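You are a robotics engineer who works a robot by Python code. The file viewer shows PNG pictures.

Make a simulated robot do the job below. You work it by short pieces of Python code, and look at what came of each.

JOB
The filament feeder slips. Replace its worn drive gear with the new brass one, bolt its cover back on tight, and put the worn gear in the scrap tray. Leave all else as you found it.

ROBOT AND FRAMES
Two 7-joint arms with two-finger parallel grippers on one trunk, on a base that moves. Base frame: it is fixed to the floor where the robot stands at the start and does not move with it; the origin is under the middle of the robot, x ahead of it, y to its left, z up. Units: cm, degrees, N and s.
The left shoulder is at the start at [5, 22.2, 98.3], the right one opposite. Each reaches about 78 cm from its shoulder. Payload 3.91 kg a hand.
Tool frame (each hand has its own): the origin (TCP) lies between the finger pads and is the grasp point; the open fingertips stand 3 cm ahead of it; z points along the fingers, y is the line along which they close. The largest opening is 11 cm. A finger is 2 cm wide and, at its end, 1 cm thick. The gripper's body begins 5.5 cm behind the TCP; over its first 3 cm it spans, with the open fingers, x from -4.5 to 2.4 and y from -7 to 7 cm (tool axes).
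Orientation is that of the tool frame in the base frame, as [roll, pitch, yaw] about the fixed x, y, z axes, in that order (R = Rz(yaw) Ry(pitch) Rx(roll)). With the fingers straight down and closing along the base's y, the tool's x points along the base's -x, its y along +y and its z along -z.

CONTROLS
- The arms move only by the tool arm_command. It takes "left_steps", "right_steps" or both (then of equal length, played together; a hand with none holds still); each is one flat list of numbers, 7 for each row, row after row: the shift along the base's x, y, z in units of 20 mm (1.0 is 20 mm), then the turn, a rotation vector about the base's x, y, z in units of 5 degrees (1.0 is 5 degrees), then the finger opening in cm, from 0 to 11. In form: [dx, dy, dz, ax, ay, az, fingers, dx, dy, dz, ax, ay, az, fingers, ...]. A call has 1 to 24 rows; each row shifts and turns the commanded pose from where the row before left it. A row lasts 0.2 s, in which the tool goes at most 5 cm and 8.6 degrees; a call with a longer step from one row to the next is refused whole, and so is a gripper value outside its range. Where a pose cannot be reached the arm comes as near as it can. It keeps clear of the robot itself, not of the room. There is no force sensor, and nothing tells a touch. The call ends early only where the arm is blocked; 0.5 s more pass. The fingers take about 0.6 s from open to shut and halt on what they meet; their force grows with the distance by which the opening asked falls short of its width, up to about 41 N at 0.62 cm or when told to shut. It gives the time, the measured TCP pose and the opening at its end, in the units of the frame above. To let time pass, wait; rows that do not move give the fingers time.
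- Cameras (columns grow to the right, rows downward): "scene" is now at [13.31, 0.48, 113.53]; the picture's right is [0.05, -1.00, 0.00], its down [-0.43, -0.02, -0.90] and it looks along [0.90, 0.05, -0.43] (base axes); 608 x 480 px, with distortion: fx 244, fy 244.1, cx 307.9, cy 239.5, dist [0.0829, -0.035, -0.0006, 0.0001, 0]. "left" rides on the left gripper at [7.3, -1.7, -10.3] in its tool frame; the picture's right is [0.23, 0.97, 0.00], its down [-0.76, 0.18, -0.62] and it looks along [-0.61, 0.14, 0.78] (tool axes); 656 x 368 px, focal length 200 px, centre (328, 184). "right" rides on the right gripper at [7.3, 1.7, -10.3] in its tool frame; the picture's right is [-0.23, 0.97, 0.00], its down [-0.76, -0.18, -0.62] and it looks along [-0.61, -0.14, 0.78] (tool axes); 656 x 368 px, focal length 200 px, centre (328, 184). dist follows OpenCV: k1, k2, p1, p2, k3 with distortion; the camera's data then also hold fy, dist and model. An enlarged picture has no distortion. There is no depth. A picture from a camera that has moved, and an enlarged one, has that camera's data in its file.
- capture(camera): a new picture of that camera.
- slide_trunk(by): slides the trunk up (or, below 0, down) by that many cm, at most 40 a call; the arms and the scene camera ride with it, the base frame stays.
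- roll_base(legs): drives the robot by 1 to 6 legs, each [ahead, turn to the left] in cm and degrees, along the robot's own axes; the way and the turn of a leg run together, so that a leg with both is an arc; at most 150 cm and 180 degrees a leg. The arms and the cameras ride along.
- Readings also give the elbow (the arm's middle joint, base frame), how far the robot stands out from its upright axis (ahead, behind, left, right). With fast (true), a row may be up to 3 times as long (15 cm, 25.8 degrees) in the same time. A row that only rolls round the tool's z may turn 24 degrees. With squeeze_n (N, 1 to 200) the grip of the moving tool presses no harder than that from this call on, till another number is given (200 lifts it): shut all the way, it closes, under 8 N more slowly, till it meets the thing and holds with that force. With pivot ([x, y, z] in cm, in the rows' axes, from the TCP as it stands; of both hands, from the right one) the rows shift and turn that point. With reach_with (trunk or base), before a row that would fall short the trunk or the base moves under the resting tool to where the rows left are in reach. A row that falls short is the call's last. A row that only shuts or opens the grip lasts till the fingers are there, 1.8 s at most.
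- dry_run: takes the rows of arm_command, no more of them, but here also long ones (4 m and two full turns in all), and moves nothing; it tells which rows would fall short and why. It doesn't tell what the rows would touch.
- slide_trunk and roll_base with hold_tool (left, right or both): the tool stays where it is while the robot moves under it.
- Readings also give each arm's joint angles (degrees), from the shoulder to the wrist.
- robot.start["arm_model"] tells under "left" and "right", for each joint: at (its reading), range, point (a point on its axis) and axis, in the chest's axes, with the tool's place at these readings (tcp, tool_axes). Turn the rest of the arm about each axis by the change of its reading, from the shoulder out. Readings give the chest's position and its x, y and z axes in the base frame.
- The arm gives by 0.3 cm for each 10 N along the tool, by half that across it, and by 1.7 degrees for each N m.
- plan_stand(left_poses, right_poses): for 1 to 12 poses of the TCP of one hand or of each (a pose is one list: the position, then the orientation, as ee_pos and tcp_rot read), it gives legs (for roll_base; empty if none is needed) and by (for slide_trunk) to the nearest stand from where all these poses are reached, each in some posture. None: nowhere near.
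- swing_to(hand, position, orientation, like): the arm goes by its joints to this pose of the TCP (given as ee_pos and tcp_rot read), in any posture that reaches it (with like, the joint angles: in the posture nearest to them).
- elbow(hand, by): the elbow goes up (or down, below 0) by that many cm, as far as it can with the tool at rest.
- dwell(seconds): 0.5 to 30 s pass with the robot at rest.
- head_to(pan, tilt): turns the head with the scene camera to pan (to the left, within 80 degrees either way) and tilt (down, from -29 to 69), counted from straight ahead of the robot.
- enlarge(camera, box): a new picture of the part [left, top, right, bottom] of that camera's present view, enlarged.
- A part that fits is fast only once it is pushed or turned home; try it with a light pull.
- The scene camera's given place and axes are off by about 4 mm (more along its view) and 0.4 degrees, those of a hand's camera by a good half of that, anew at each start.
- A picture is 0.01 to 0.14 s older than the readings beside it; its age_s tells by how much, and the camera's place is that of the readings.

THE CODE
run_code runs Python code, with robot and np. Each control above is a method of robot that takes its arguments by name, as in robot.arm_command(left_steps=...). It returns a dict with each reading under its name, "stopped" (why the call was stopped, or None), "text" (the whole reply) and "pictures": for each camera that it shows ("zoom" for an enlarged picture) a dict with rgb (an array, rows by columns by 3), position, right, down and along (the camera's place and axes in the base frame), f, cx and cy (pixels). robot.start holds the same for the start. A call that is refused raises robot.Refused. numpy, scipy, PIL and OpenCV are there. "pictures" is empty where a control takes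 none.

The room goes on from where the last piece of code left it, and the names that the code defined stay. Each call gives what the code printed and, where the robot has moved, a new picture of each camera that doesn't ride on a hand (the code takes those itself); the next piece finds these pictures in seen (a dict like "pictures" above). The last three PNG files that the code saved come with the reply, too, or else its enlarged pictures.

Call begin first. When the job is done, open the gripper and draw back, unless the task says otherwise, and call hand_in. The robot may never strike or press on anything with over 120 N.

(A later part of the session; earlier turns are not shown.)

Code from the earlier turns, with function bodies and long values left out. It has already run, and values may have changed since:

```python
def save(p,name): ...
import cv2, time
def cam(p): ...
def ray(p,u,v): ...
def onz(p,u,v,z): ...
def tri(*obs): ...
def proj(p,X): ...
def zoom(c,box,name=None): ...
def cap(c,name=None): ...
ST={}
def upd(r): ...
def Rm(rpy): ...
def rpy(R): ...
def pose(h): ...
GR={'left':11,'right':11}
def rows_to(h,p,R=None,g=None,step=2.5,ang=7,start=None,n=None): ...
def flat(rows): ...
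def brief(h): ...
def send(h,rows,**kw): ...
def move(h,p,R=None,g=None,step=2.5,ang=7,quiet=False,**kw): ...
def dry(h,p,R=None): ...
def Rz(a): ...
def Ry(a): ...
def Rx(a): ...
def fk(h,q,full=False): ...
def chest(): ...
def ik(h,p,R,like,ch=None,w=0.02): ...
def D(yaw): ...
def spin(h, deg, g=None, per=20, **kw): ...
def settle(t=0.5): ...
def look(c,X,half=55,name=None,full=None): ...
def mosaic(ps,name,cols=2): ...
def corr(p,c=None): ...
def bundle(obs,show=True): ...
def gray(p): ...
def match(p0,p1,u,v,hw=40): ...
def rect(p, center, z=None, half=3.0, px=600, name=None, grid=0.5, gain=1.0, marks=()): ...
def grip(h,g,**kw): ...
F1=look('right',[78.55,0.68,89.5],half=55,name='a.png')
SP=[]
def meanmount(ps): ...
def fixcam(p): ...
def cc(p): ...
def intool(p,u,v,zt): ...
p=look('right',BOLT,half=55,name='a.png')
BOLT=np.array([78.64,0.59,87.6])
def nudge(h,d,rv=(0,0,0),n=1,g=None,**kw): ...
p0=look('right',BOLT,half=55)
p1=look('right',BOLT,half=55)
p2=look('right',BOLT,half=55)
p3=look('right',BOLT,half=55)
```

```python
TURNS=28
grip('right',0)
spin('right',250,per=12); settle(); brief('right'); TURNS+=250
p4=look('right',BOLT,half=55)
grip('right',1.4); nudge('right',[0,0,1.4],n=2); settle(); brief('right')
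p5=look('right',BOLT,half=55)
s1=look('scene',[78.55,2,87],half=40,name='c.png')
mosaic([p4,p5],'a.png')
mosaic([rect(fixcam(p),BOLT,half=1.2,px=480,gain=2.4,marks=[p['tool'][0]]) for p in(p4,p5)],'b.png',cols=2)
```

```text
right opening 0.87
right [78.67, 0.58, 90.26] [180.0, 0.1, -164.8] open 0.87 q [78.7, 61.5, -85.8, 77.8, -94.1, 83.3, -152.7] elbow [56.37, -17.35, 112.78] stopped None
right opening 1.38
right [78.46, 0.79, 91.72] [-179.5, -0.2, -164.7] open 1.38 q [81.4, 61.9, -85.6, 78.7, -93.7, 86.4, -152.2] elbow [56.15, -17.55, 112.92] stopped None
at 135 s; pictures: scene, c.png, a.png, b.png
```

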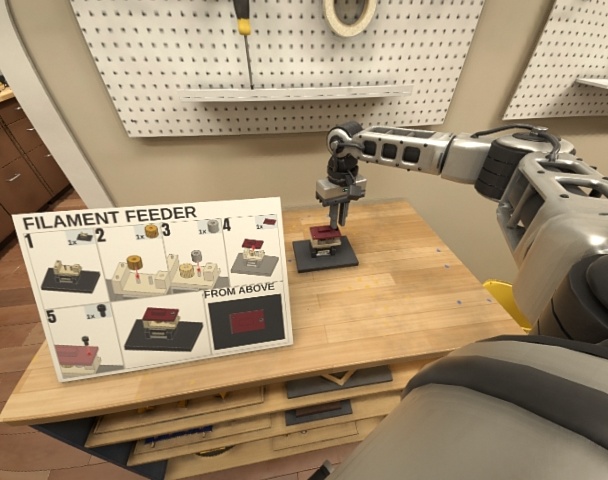

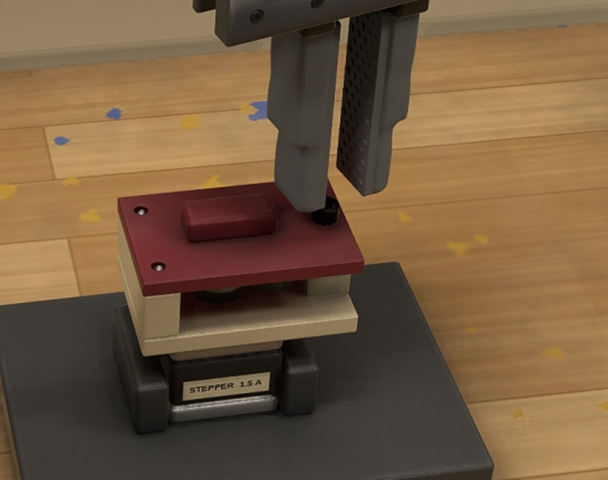

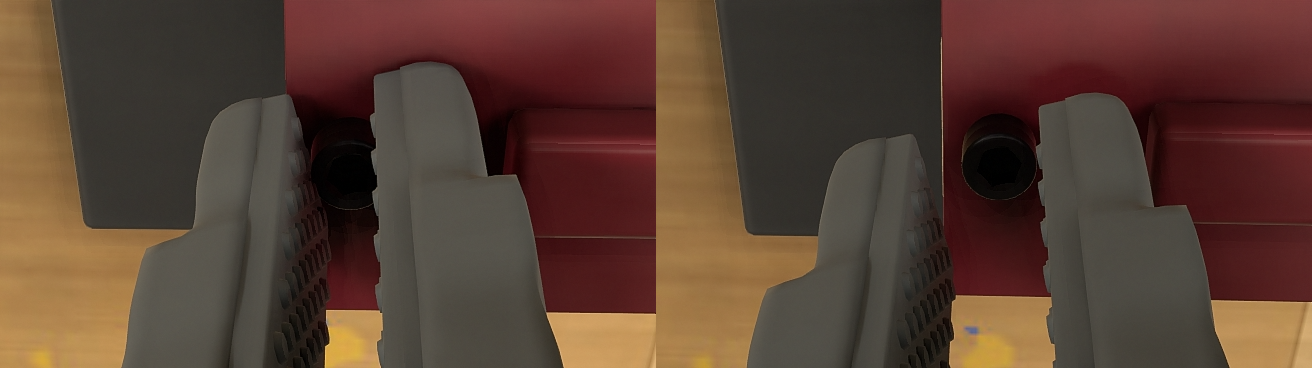

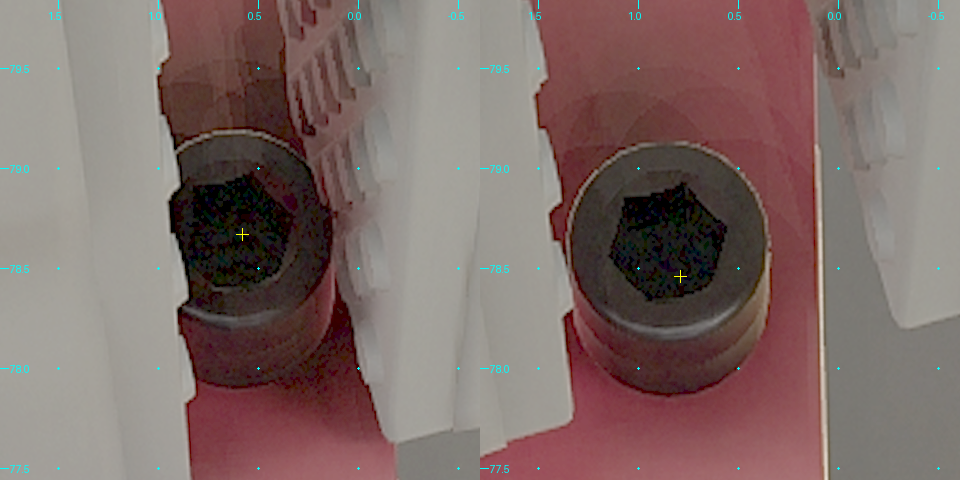

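```python
from scipy.ndimage import map_coordinates, gaussian_filter
def findcircle(p,X,r=0.5,rng=0.45,span=105,sign=1,chan=0):
    # dark disc on a brighter ground: fit the arc away from the camera, on the plane z=X[2]
    q=fixcam(p); half=r+rng+0.2; px=int(half*2*100)
    im=rect(q,X,half=half,px=px,grid=0).astype(np.float32)[...,chan]; im=gaussian_filter(np.log(im+8),1.0)
    away=np.array(X[:2])-q['position'][:2]; a0=np.arctan2(away[1],away[0])
    A=a0+np.radians(np.linspace(-span,span,43)); g=np.arange(-rng,rng,0.01); DX,DY=np.meshgrid(g,g,indexing='ij'); s=px/(2*half)
    def samp(rr): return map_coordinates(im,[(half-DX[...,None]-rr*np.cos(A))*s,(half-DY[...,None]-rr*np.sin(A))*s],order=1)
    sc=np.clip(sign*(samp(r+0.04)-samp(r-0.04)),-0.3,0.5).mean(-1)
    i,j=np.unravel_index(sc.argmax(),sc.shape)
    return np.array([X[0]+g[i],X[1]+g[j],X[2]]),round(float(sc.max()),2)
for p in SP+[p0,p3,p5]: print(findcircle(p,BOLT))
PITCH=0.1
def boltz(): return 87.6+PITCH*TURNS/360
LOG=[]
def center_on(h,X,tol=0.06,tries=3,**kw):
    for i in range(tries):
        settle(); p=look(h,X,half=55); c,sc=findcircle(p,X,**kw)
        P,R=p['tool']; ax=P+R[:,2]*(X[2]-P[2])/R[2,2]; d=c-ax; d[2]=0
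        print('  centre',c,sc,'off',d[:2])
        if np.linalg.norm(d)<tol or i==tries-1: break
        assert sc>0.15 and np.linalg.norm(d)<0.5
        nudge(h,d)
    return p,c,d
def yaw(h='right'): return ST[h+'_tcp_rot'][2]
def q7(h='right'): return ST[h+'_joint angles'][6]
def stroke_out():
    global TURNS
    spin('right',-(162-q7()),per=24)
    X=np.array([BOLT[0],BOLT[1],boltz()])
    move('right',[X[0],X[1],X[2]+3.6],D(yaw()),quiet=True)
    p,c,d=center_on('right',X,tol=0.08); LOG.append(p)
    nudge('right',[0,0,X[2]+2.62-pose('right')[0][2]],n=2)
    grip('right',0)
    for k in range(2):
        spin('right',162,per=14); nudge('right',[0,0,PITCH*162/360]); TURNS+=162
    brief('right')
    grip('right',1.45); nudge('right',[0,0,1.3],n=2)
for i in range(2): stroke_out()
settle(); s2=look('scene',[78.55,2,87],half=40)
p=look('right',BOLT,half=55)
mosaic([s1,s2],'a.png'); mosaic([rect(fixcam(q),[78.64,0.6,boltz()],half=1.2,px=400,gain=2.4,marks=[q['tool'][0]]) for q in LOG+[p]],'b.png',cols=3); print(TURNS)
```

```text
(array([78.56,  0.51, 87.6 ]), 0.49)
(array([78.55,  0.63, 87.6 ]), 0.5)
(array([78.68,  0.6 , 87.6 ]), 0.49)
(array([78.73,  0.57, 87.6 ]), 0.47)
(array([78.61,  0.64, 87.6 ]), 0.5)
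(array([78.52,  0.61, 87.6 ]), 0.5)
(array([78.66,  0.62, 87.6 ]), 0.4)
(array([78.69,  0.67, 87.6 ]), 0.5)
(array([78.68,  0.57, 87.6 ]), 0.48)
(array([78.6 ,  0.84, 87.6 ]), 0.5)
  centre [78.48   0.75  87.677] 0.5 off [-0.023 -0.001]
right opening 0.86
right [78.74, 0.73, 90.33] [-179.5, -0.4, -155.1] open 0.85 q [79.8, 61.2, -85.9, 77.7, -94.1, 84.7, -162.0] elbow [56.03, -17.3, 112.2] stopped None
right opening 1.43
  centre [78.63   0.65  87.767] 0.5 off [-0.044 -0.099]
  centre [78.52   0.59  87.767] 0.5 off [0.036 0.001]
right opening 0.84
right [78.44, 0.65, 90.69] [-179.2, 0.5, -154.6] open 0.81 q [78.9, 62.0, -85.0, 79.1, -95.1, 84.1, -161.9] elbow [56.25, -17.32, 112.32] stopped None
right opening 1.44
926
at 163 s; pictures: scene, a.png, b.png
```

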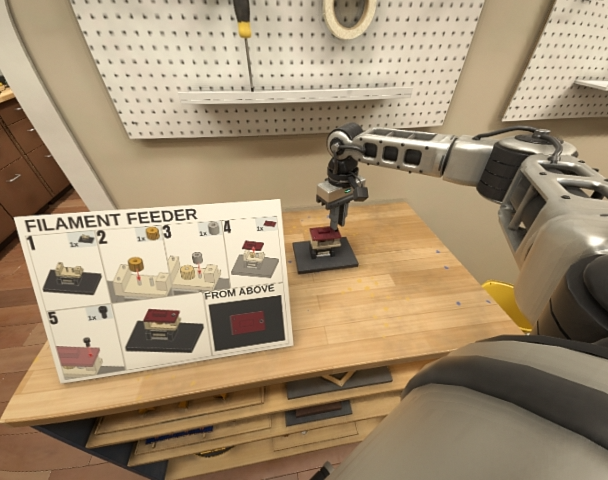

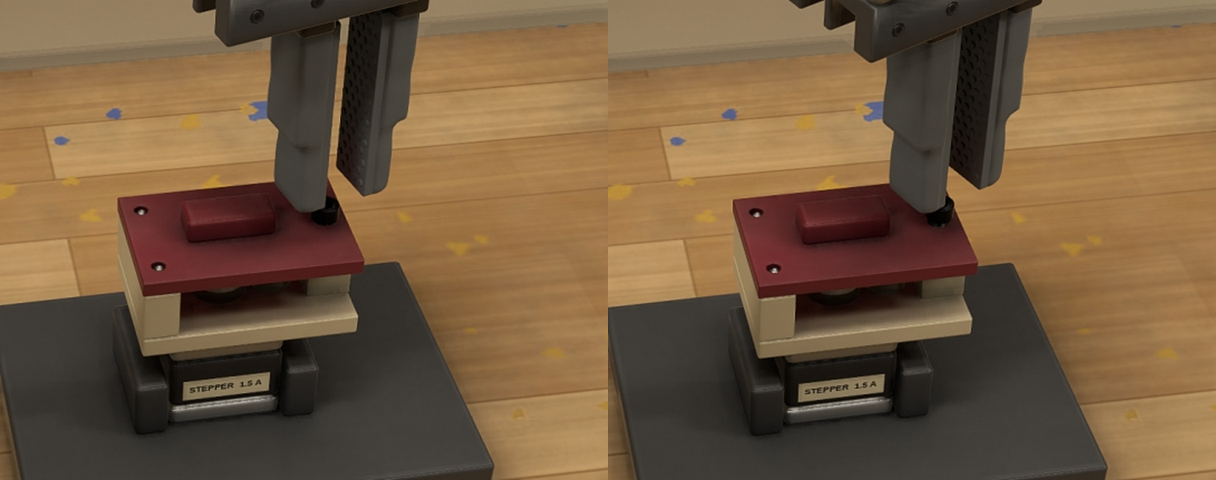

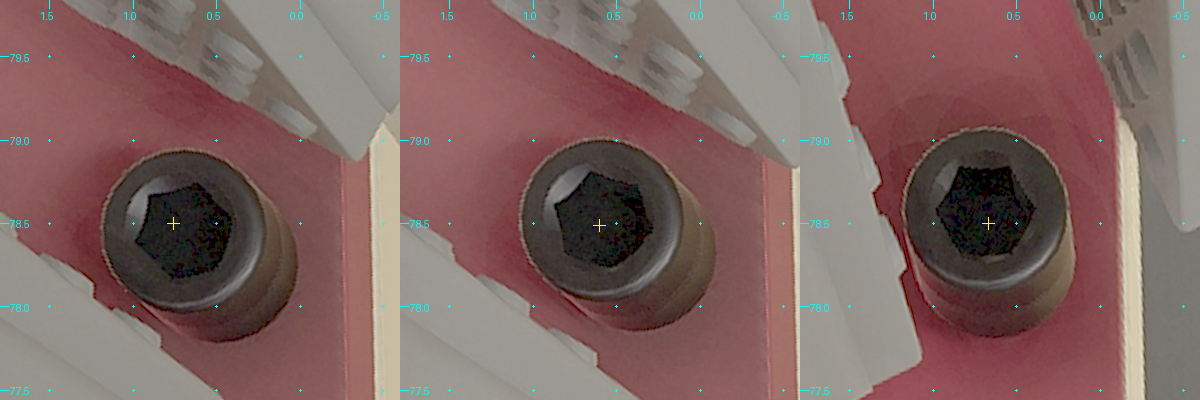

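```python
SIDE=[]
def sideview(X=[78.55,1.2,87.6],half=18):
    z=look('scene',X,half=half); return z
def stroke_out(depth=0.55):
    global TURNS
    spin('right',-(162-q7()),per=24)
    X=np.array([BOLT[0],BOLT[1],boltz()])
    move('right',[X[0],X[1],X[2]+3.6],D(yaw()),quiet=True)
    p,c,d=center_on('right',X,tol=0.08); LOG.append(p)
    nudge('right',[0,0,X[2]+3-depth-pose('right')[0][2]],n=2)
    grip('right',0)
    for k in range(2):
        spin('right',162,per=14); TURNS+=162
    brief('right')
    grip('right',1.45); nudge('right',[0,0,2.2],n=2); settle(); SIDE.append(sideview())
LOG=[]
for i in range(3): stroke_out()
mosaic(SIDE,'a.png',cols=3); mosaic([rect(fixcam(q),[78.64,0.6,boltz()],half=1.2,px=400,gain=2.4,marks=[q['tool'][0]]) for q in LOG],'b.png',cols=3); print(TURNS,boltz())
```

```text
centre [78.66   0.6   87.857] 0.5 off [-0.103 -0.046]
  centre [78.57   0.69  87.857] 0.5 off [-0.073  0.114]
  centre [78.47   0.56  87.857] 0.5 off [-0.053 -0.115]
right opening 0.89
right [78.74, 0.61, 90.38] [-179.4, 0.2, -154.1] open 0.89 q [78.2, 61.6, -83.1, 78.5, -95.4, 85.5, -162.8] elbow [56.1, -17.36, 112.01] stopped None
right opening 1.45
  centre [78.52   0.51  87.947] 0.5 off [-0.094 -0.029]
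  centre [78.54   0.76  87.947] 0.5 off [0.046 0.011]
right opening 0.83
right [78.64, 0.62, 90.41] [180.0, 0.5, -154.4] open 0.82 q [78.9, 62.1, -83.6, 78.8, -94.5, 85.1, -162.7] elbow [55.99, -17.65, 111.93] stopped None
right opening 1.41
  centre [78.54   0.69  88.037] 0.5 off [ 0.038 -0.091]
  centre [78.55   0.58  88.037] 0.5 off [-0.009  0.074]
right opening 0.86
right [78.51, 0.56, 90.55] [179.8, -0.3, -154.8] open 0.85 q [78.0, 61.8, -82.7, 77.9, -94.4, 85.7, -162.9] elbow [56.06, -17.51, 111.84] stopped None
right opening 1.46
1898 88.12722222222222
at 207 s; pictures: scene, a.png, b.png
```

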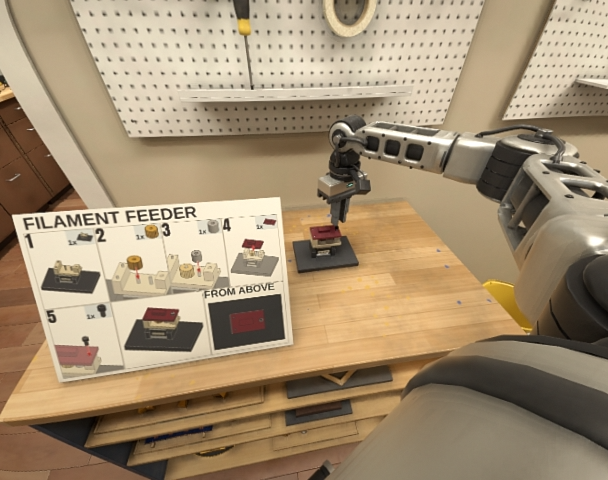

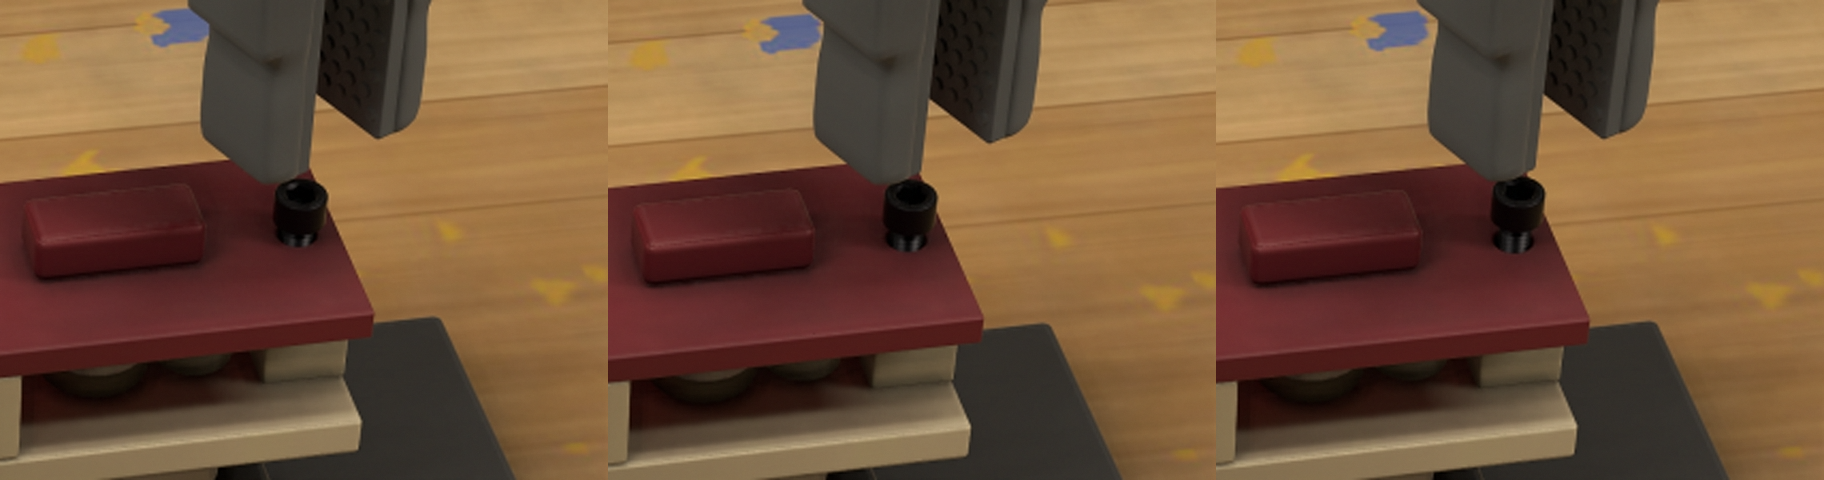

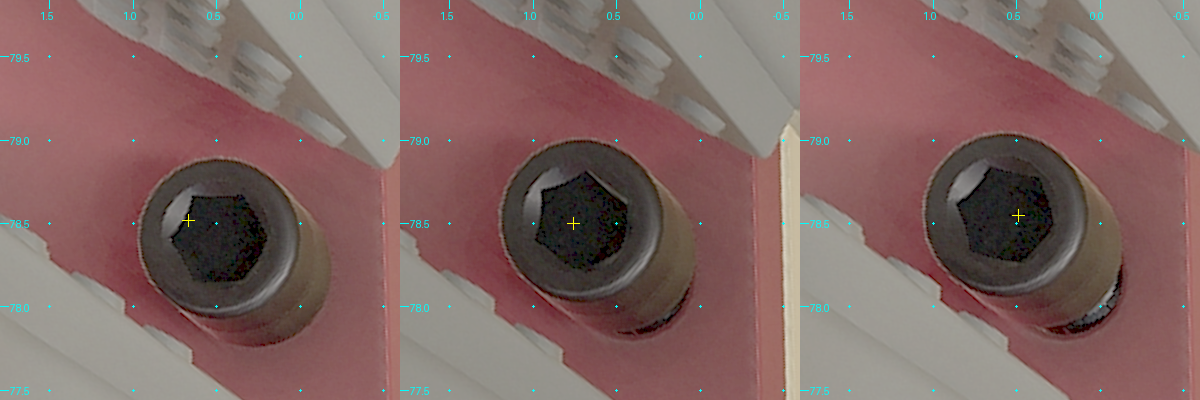

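```python
LOG=[]; SIDE=SIDE[-1:]
for i in range(2): stroke_out()
mosaic(SIDE,'a.png',cols=3); mosaic([rect(fixcam(q),[78.64,0.6,boltz()],half=1.2,px=400,gain=2.4,marks=[q['tool'][0]]) for q in LOG],'b.png',cols=2); print(TURNS,boltz())
```

```text
centre [78.6    0.56  88.127] 0.5 off [-0.064  0.05 ]
  centre [78.53   0.46  88.127] 0.5 off [-0.094 -0.089]
  centre [78.66   0.68  88.127] 0.5 off [0.099 0.091]
right opening 0.87
right [78.54, 0.5, 90.54] [179.7, 2.0, -155.4] open 0.86 q [78.5, 63.5, -83.7, 80.5, -94.6, 83.2, -161.5] elbow [55.67, -17.99, 112.18] stopped None
right opening 1.45
  centre [78.49   0.59  88.217] 0.5 off [-0.187 -0.054]
  centre [78.58   0.56  88.217] 0.5 off [-0.067 -0.064]
  centre [78.54   0.49  88.217] 0.5 off [0.103 0.006]
right opening 0.87
right [78.34, 0.52, 90.8] [-179.7, 1.8, -154.2] open 0.89 q [80.2, 63.5, -85.9, 81.0, -94.5, 83.2, -161.7] elbow [55.94, -18.0, 112.37] stopped None
right opening 1.5
2546 88.30722222222222
at 239 s; pictures: scene, a.png, b.png
```

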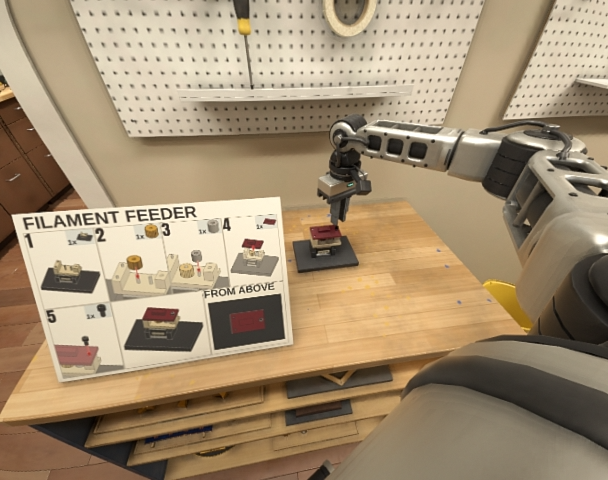

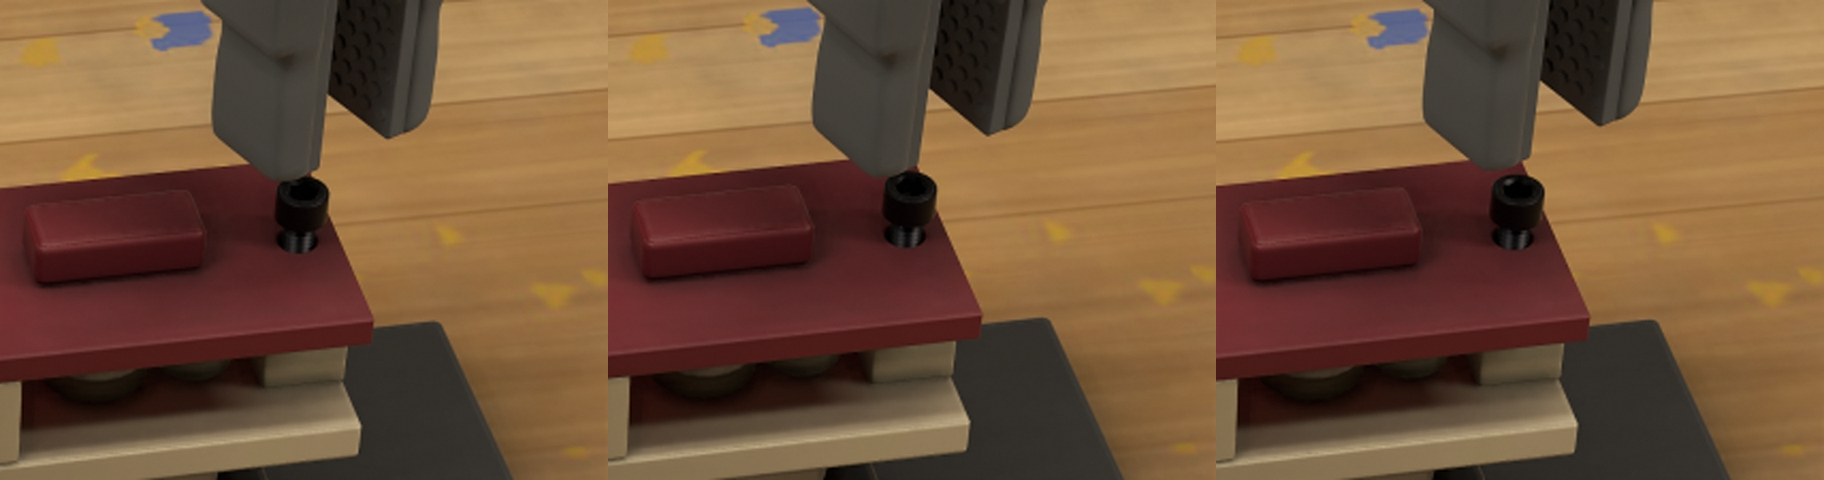

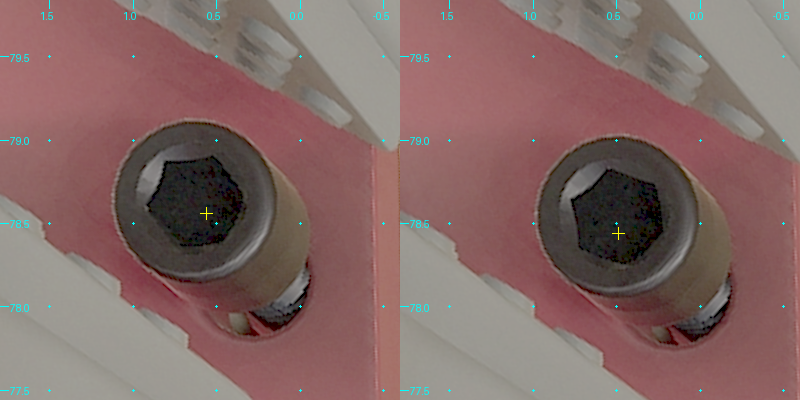

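```python
spin('right',-(127-q7()),per=24)
X=np.array([78.6,0.6,88.16])
move('right',[X[0],X[1],X[2]+3.6],D(-90))
p,c,d=center_on('right',X,tol=0.07)
nudge('right',[0,0,X[2]+3-0.6-pose('right')[0][2]],n=2)
grip('right',0,squeeze_n=5); settle(); brief('right')
pa=look('right',X,half=55)
nudge('right',[0,0,0.8],n=4); settle(); brief('right')
pb=look('right',X+[0,0,0.8],half=55)
mosaic([pa,pb],'a.png'); save(sideview(),'b.png')
```

```text
right [78.62, 0.59, 91.68] [-180.0, 0.0, -89.8] open 1.5 q [80.2, 62.2, -83.0, 78.8, -94.1, 87.6, 132.6] elbow [56.24, -17.51, 111.78] stopped None
  centre [78.61  0.56 88.16] 0.5 off [-0.02 -0.04]
right opening 0.89
right [78.69, 0.61, 90.64] [-180.0, -0.1, -89.7] open 0.89 q [77.3, 61.7, -82.4, 78.1, -95.2, 85.3, 132.2] elbow [56.33, -17.47, 112.1] stopped None
right [78.71, 0.54, 91.47] [-180.0, -0.1, -89.7] open 0.89 q [78.1, 62.0, -82.0, 78.4, -95.0, 86.4, 132.2] elbow [56.01, -17.48, 112.45] stopped None
at 247 s; pictures: scene, a.png, b.png
```

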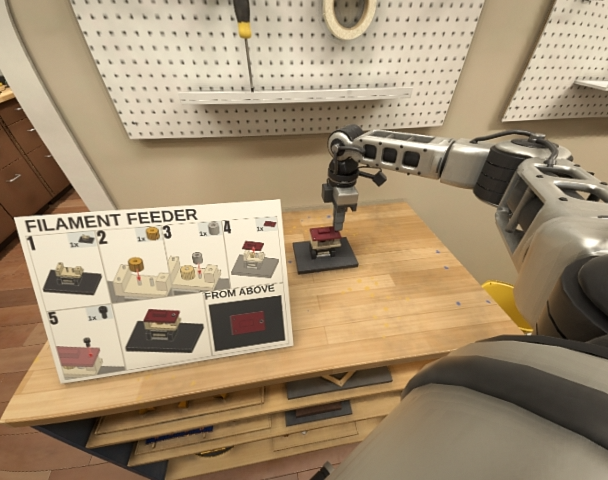

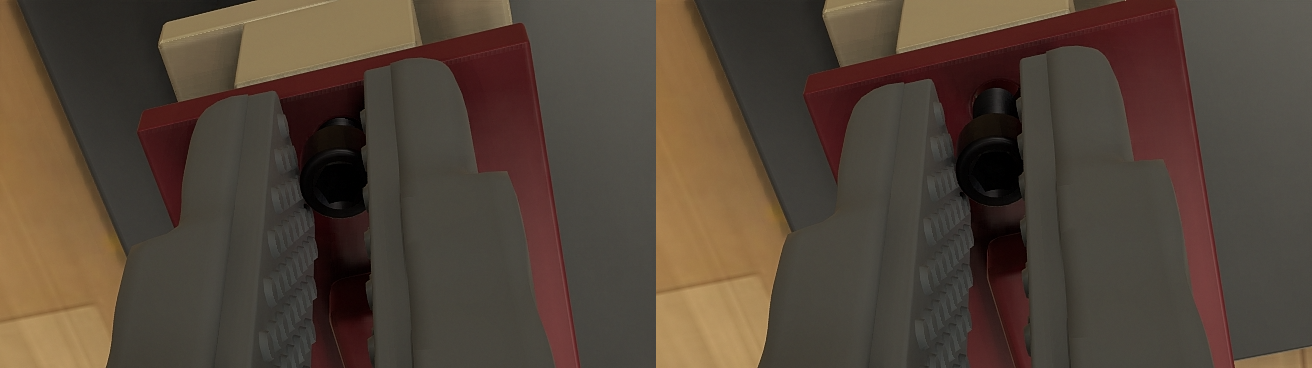

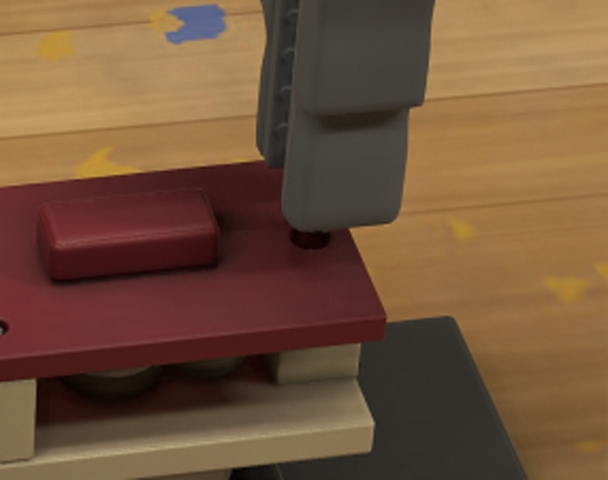

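```python
nudge('right',[0,0,1.5],n=3,squeeze_n=20); spin('right',70); settle(); brief('right')
P,R=pose('right')
pb=look('right',P+[0,0,-4],half=55,name='a.png'); sb=look('scene',P+[0,0,-3.8],half=18,name='b.png')
```

```text
right [78.66, 0.67, 92.88] [179.9, 0.1, -19.7] open 0.91 q [79.0, 62.0, -80.7, 78.7, -95.0, 88.7, 62.4] elbow [55.85, -17.28, 112.69] stopped None
at 250 s; pictures: scene, a.png, b.png
```

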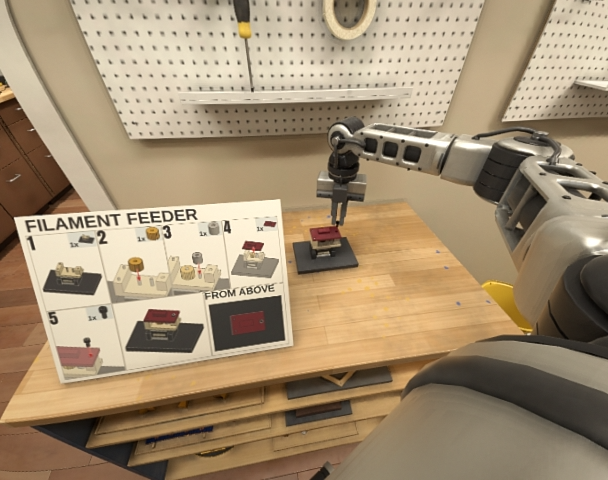

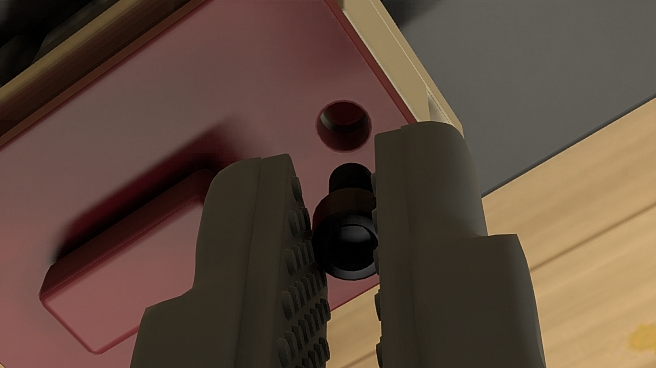

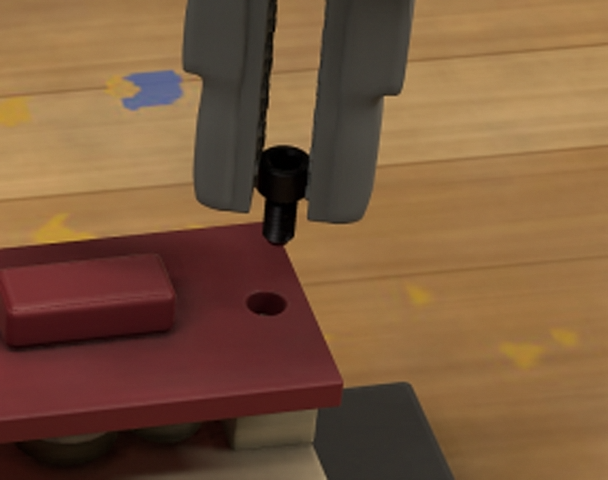

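```python
def bolt_in_hand(p,zt=2.42):
    P,R=p['tool']; X=P+R[:,2]*zt
    return rect(fixcam(p),X,half=1.0,px=400,gain=2.5,marks=[X])
H=np.array([78.62,0.58,87.0])
print(findcircle(pb,H,r=0.375,span=180))
nudge('right',[0,0,-0.6]); 
p,c,d=center_on('right',H,tol=0.06,r=0.375,span=100)
mosaic([rect(fixcam(p),H,half=1.0,px=400,gain=2,marks=[c,p['tool'][0]]),bolt_in_hand(p)],'a.png'); brief('right')
```

```text
(array([78.63,  0.78, 87.  ]), 0.49)
  centre [78.61  0.64 87.  ] 0.32 off [-0.028  0.086]
  centre [78.61  0.64 87.  ] 0.32 off [-0.028  0.086]
  centre [78.7   0.66 87.  ] 0.44 off [ 0.064 -0.028]
right [78.63, 0.7, 92.29] [179.9, -0.1, -19.8] open 0.91 q [78.3, 61.9, -80.8, 78.8, -95.2, 87.9, 62.7] elbow [56.27, -17.23, 112.52] stopped None
at 253 s; pictures: scene, a.png
```

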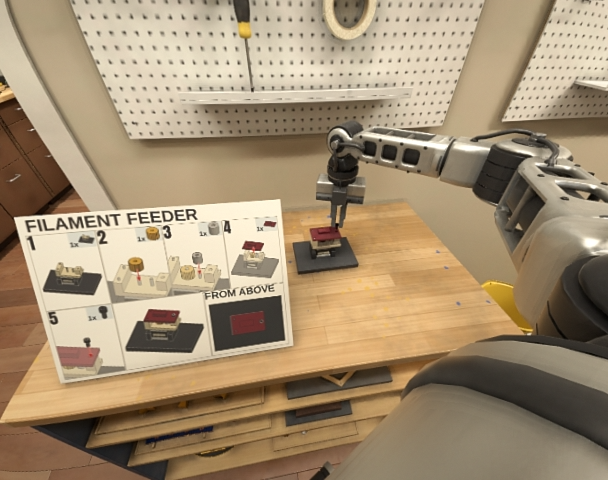

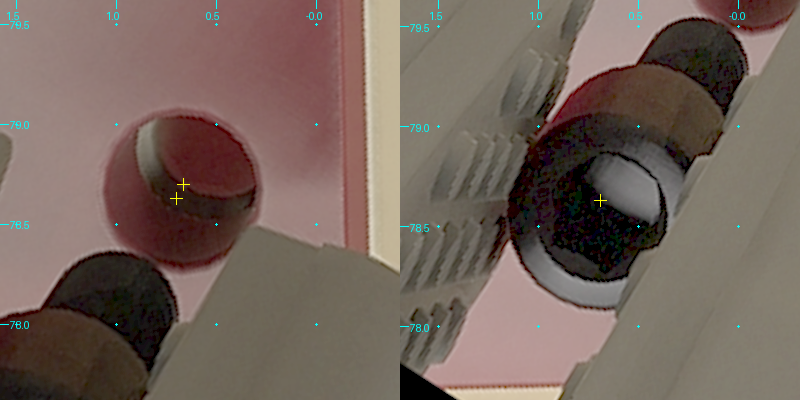

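```python
nudge('right',[0.03,-0.02,-0.9],n=3); settle(); p1=look('right',H+[0,0,1],half=55); brief('right')
nudge('right',[0,0,-0.7],n=3); settle(); p2=look('right',H+[0,0,1],half=55); brief('right')
mosaic([p1,p2],'a.png'); save(sideview(),'b.png')
```

```text
right [78.48, 0.57, 91.39] [180.0, -0.1, -19.7] open 0.91 q [77.3, 61.9, -81.1, 78.6, -95.4, 86.8, 62.5] elbow [56.02, -17.66, 112.25] stopped None
right [78.65, 0.74, 90.56] [179.9, 0.1, -19.7] open 0.84 q [76.5, 61.5, -81.3, 78.2, -95.6, 85.8, 62.5] elbow [56.06, -17.2, 111.88] stopped None
at 256 s; pictures: scene, a.png, b.png
```

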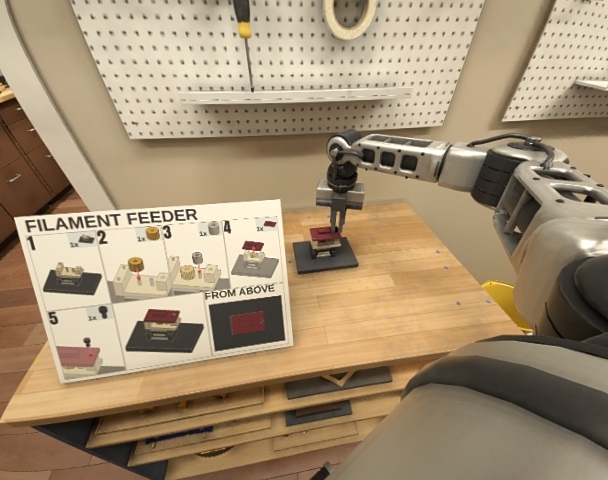

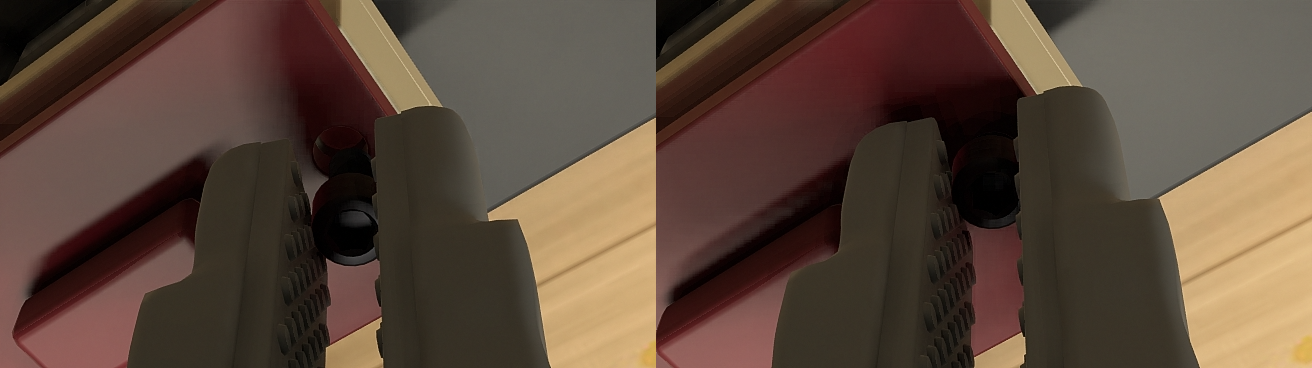

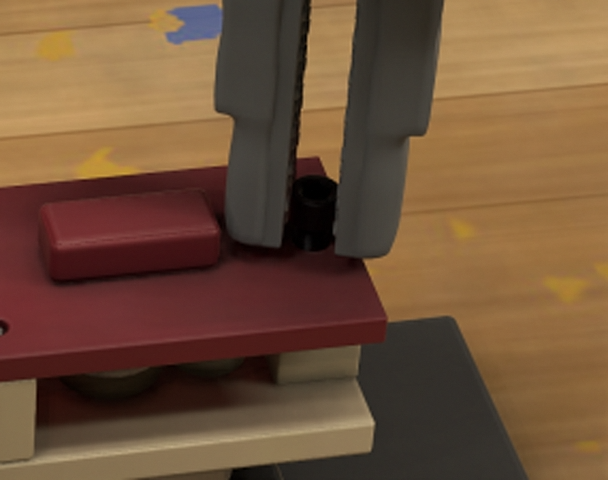

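```python
grip('right',1.5); nudge('right',[0,0,2.0],n=3)
grip('right',2.6); spin('right',110)
move('right',[78.5,4.15,91.8],D(91.7)); settle(); brief('right')
p=look('right',[78.5,4.2,87.5],half=90,name='a.png')
rect(fixcam(p),[78.5,4.2,88],half=4.5,px=720,gain=1.5,marks=[p['tool'][0]],name='b.png'); save(sideview(half=25),'c.png')
```

```text
right opening 1.45
right opening 2.56
right [78.46, 4.07, 91.81] [-179.6, 0.0, 91.4] open 2.56 q [78.8, 57.4, -80.9, 77.8, -95.6, 88.6, -45.1] elbow [57.32, -15.31, 111.8] stopped None
right [78.45, 4.07, 91.81] [-179.6, 0.0, 91.4] open 2.56 q [78.8, 57.5, -80.9, 77.9, -95.6, 88.5, -45.1] elbow [57.32, -15.31, 111.8] stopped None
at 261 s; pictures: scene, a.png, b.png, c.png
```

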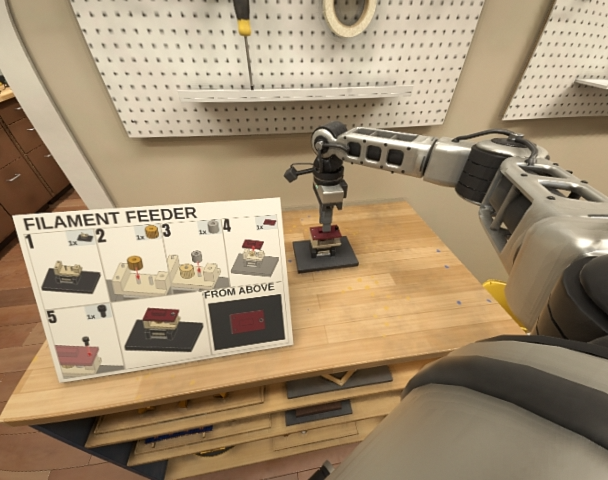

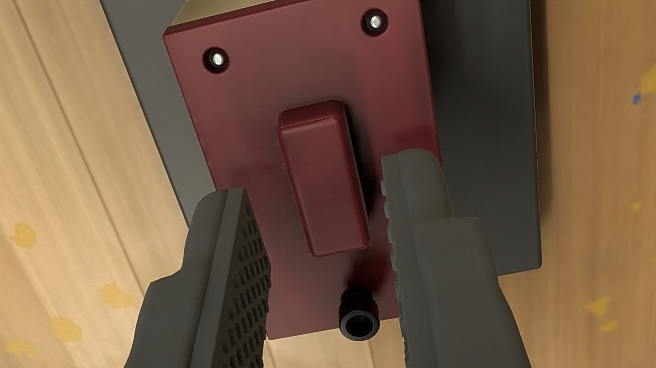

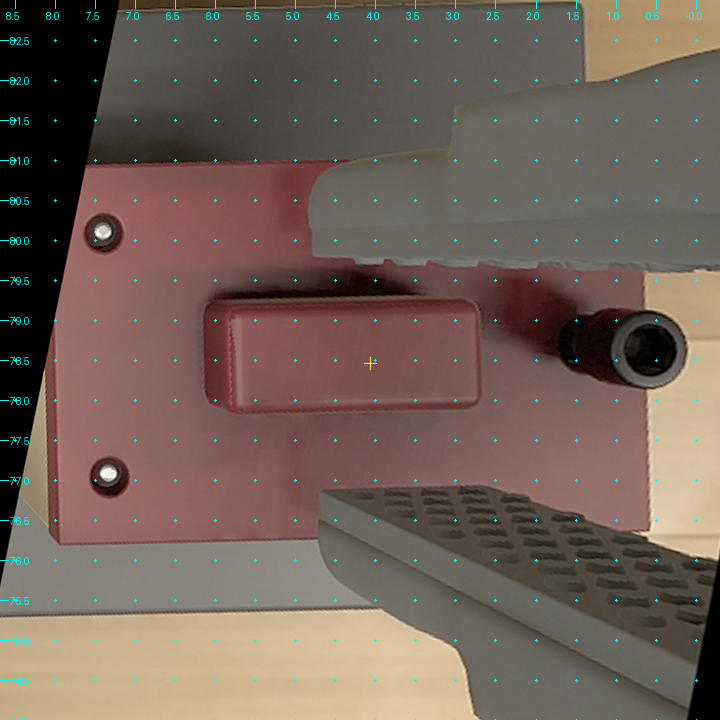

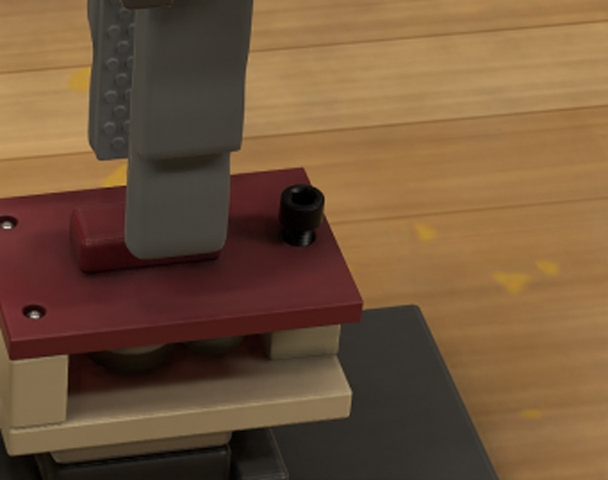

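```python
nudge('right',[0.1,0,-1.62],n=3); settle(); brief('right')
grip('right',0,squeeze_n=30); settle(); brief('right')
COVER0=pose('right')
CBOX=[250,40,430,141]
def zl(c,box,name=None):
    z=zoom(c,box,name); z['tool']=pose(c); z['hand']=c; return z
K0=zl('right',CBOX); K0f=cap('right')
nudge('right',[0,0,0.45],n=3); settle(); brief('right')
K1=zl('right',CBOX); s1=sideview([78.5,4,86.5],30)
mosaic([K0,K1],'a.png'); save(s1,'b.png')
```

```text
right [78.64, 3.85, 90.25] [-179.6, 0.0, 91.4] open 2.56 q [77.1, 57.0, -81.3, 76.7, -96.1, 86.4, -45.7] elbow [57.31, -15.12, 111.3] stopped None
right opening 1.32
right [78.54, 3.88, 90.21] [-180.0, -0.3, 91.4] open 1.32 q [77.0, 57.3, -81.2, 77.0, -96.1, 86.2, -45.8] elbow [57.25, -15.4, 111.27] stopped None
right [78.51, 4.08, 90.4] [-179.8, -0.1, 91.4] open 1.32 q [77.3, 57.3, -81.1, 77.3, -96.1, 86.8, -45.4] elbow [57.24, -15.63, 111.2] stopped None
at 266 s; pictures: scene, a.png, b.png
```

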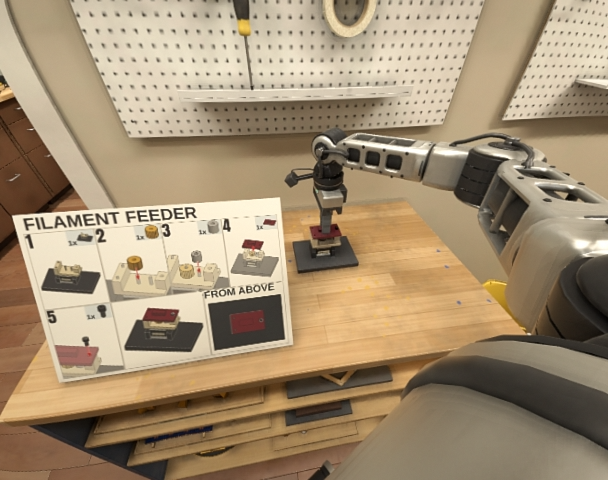

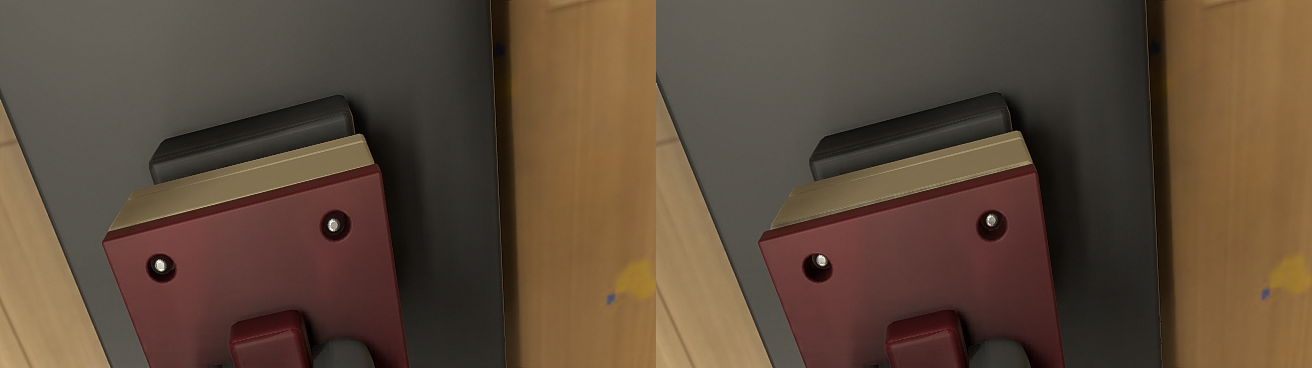

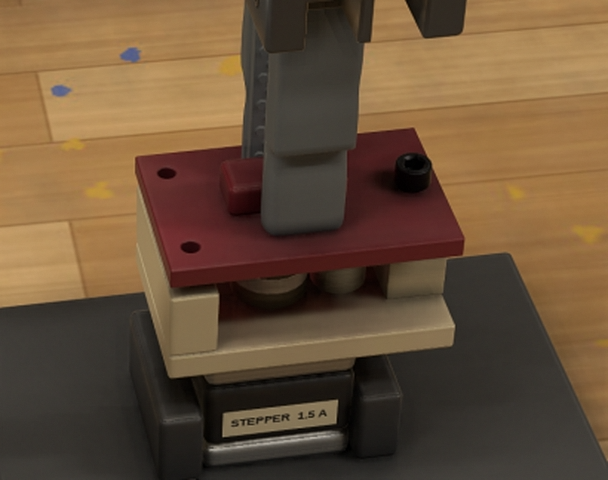

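```python
nudge('right',[0,0,0.6],n=3); settle(); K2=zl('right',CBOX); s1=sideview([78.5,4,86.5],30); brief('right')
nudge('right',[0,0,2.4],n=6); settle(); K3=zl('right',CBOX); s2=sideview([78.5,4,87.5],30); brief('right')
mosaic([K2,K3],'a.png'); mosaic([s1,s2],'b.png')
```

```text
right [78.68, 3.99, 91.31] [-179.9, -0.3, 91.4] open 1.32 q [77.9, 57.3, -80.8, 77.4, -95.8, 87.5, -45.5] elbow [57.38, -15.38, 111.56] stopped None
right [78.62, 3.95, 93.7] [-179.9, -0.3, 91.4] open 1.32 q [80.3, 57.5, -79.8, 77.8, -95.2, 90.7, -45.3] elbow [57.35, -15.13, 112.44] stopped None
at 270 s; pictures: scene, a.png, b.png
```

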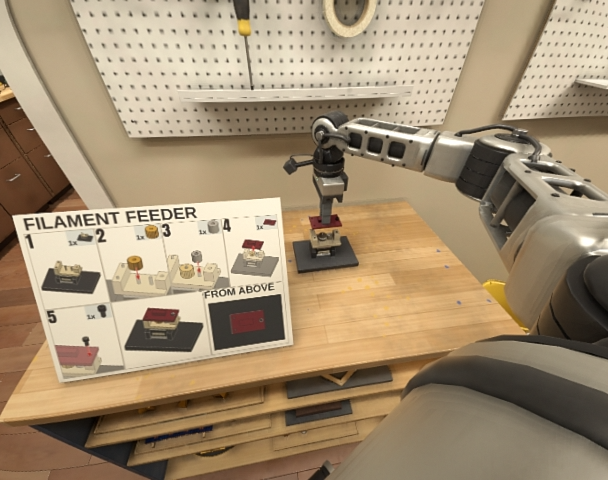

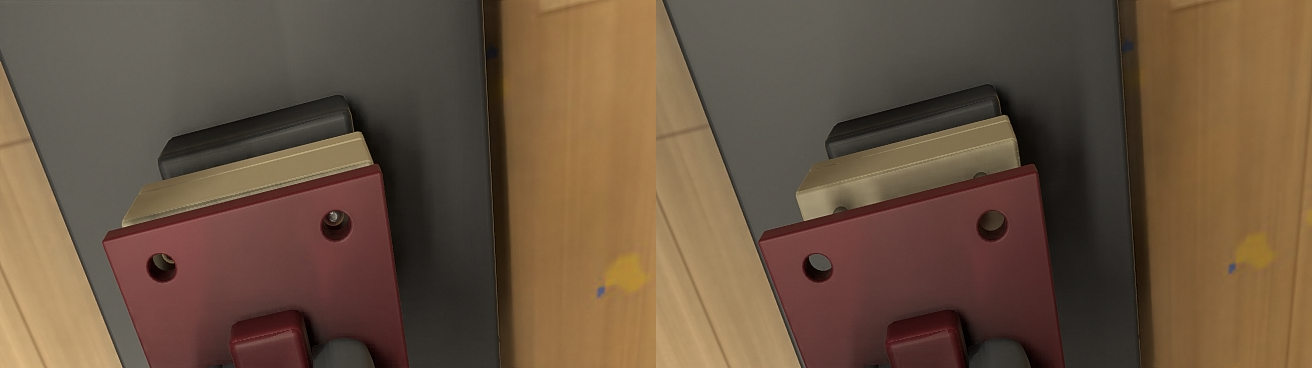

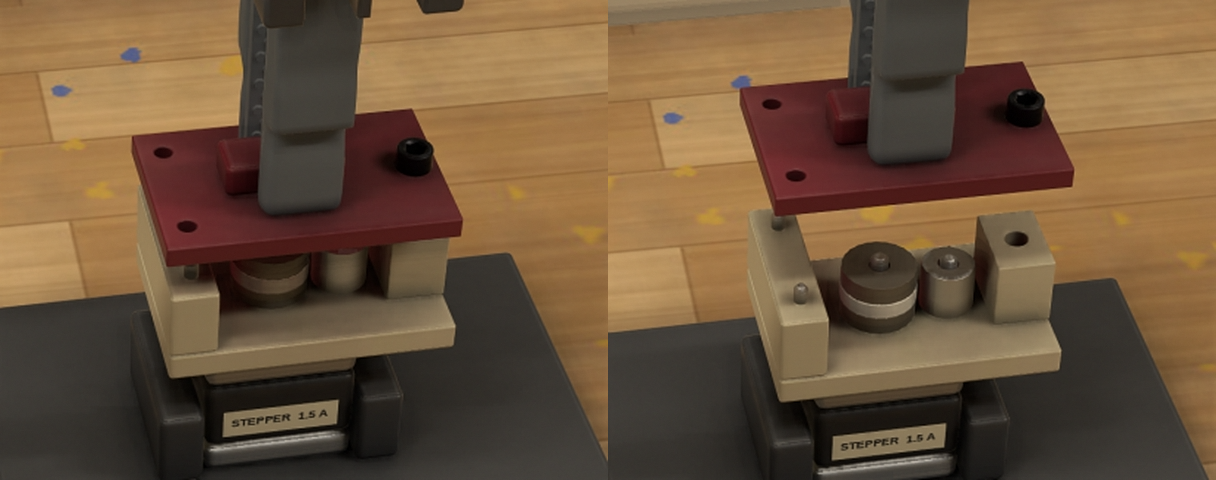

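```python
move('right',[76,-14,93.7],step=1.5)
move('right',[74,-16,86],step=1.5); settle()
def shot(c,X=None,half=130):
    if X is None:
        z=cap(c); z['tool']=pose(c); z['hand']=c; return z
    return look(c,X,half=half)
b1=shot('right',[76,-7,78])
move('right',[79,-16,86],step=1.5); settle()
b2=shot('right',[76,-7,78])
def sweep(ps,X,zs,half=2.0,px=200,cf=None):
    out=[]
    for z in zs:
        ims=[rect(fixcam(p) if cf is None else cf(p),[X[0],X[1],z],half=half,px=px,grid=0).astype(np.float32) for p in ps]
        ims=[(lambda g:g-cv2.GaussianBlur(g,(0,0),8))(cv2.GaussianBlur(i,(0,0),1)) for i in ims]
        a,b=ims[0].ravel(),ims[1].ravel(); out.append(a@b/np.sqrt(a@a*(b@b)+1e-9))
    return round(float(zs[int(np.argmax(out))]),2),round(float(max(out)),2)
mosaic([b1,b2],'a.png')
for X in([75,-8],[78,-8],[72,-8],[81,-8]): print(X,sweep([b1,b2],X,np.arange(77,79.5,0.05)),sweep([b1,b2],X,np.arange(77,79.5,0.05),cf=lambda p:p))
```

```text
right [76.1, -13.89, 93.59] [-179.9, -0.3, 91.5] open 1.32 q [75.5, 81.7, -77.7, 81.9, -91.4, 87.6, -65.1] elbow [49.35, -24.87, 113.81] stopped None
right [73.91, -16.06, 85.99] [-179.8, -0.4, 91.5] open 1.32 q [65.8, 84.5, -82.4, 83.3, -90.0, 73.3, -66.6] elbow [48.08, -25.92, 113.27] stopped None
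right [78.89, -15.95, 86.14] [-179.7, -0.4, 91.5] open 1.32 q [69.0, 74.7, -82.4, 66.8, -89.6, 76.2, -73.5] elbow [51.76, -23.03, 111.92] stopped None
[75, -8] (78.3, 0.05) (78.75, 0.04)
[78, -8] (78.25, 0.03) (78.7, 0.04)
[72, -8] (78.3, 0.12) (78.75, 0.11)
[81, -8] (78.25, 0.0) (78.65, 0.0)
at 277 s; pictures: scene, a.png
```

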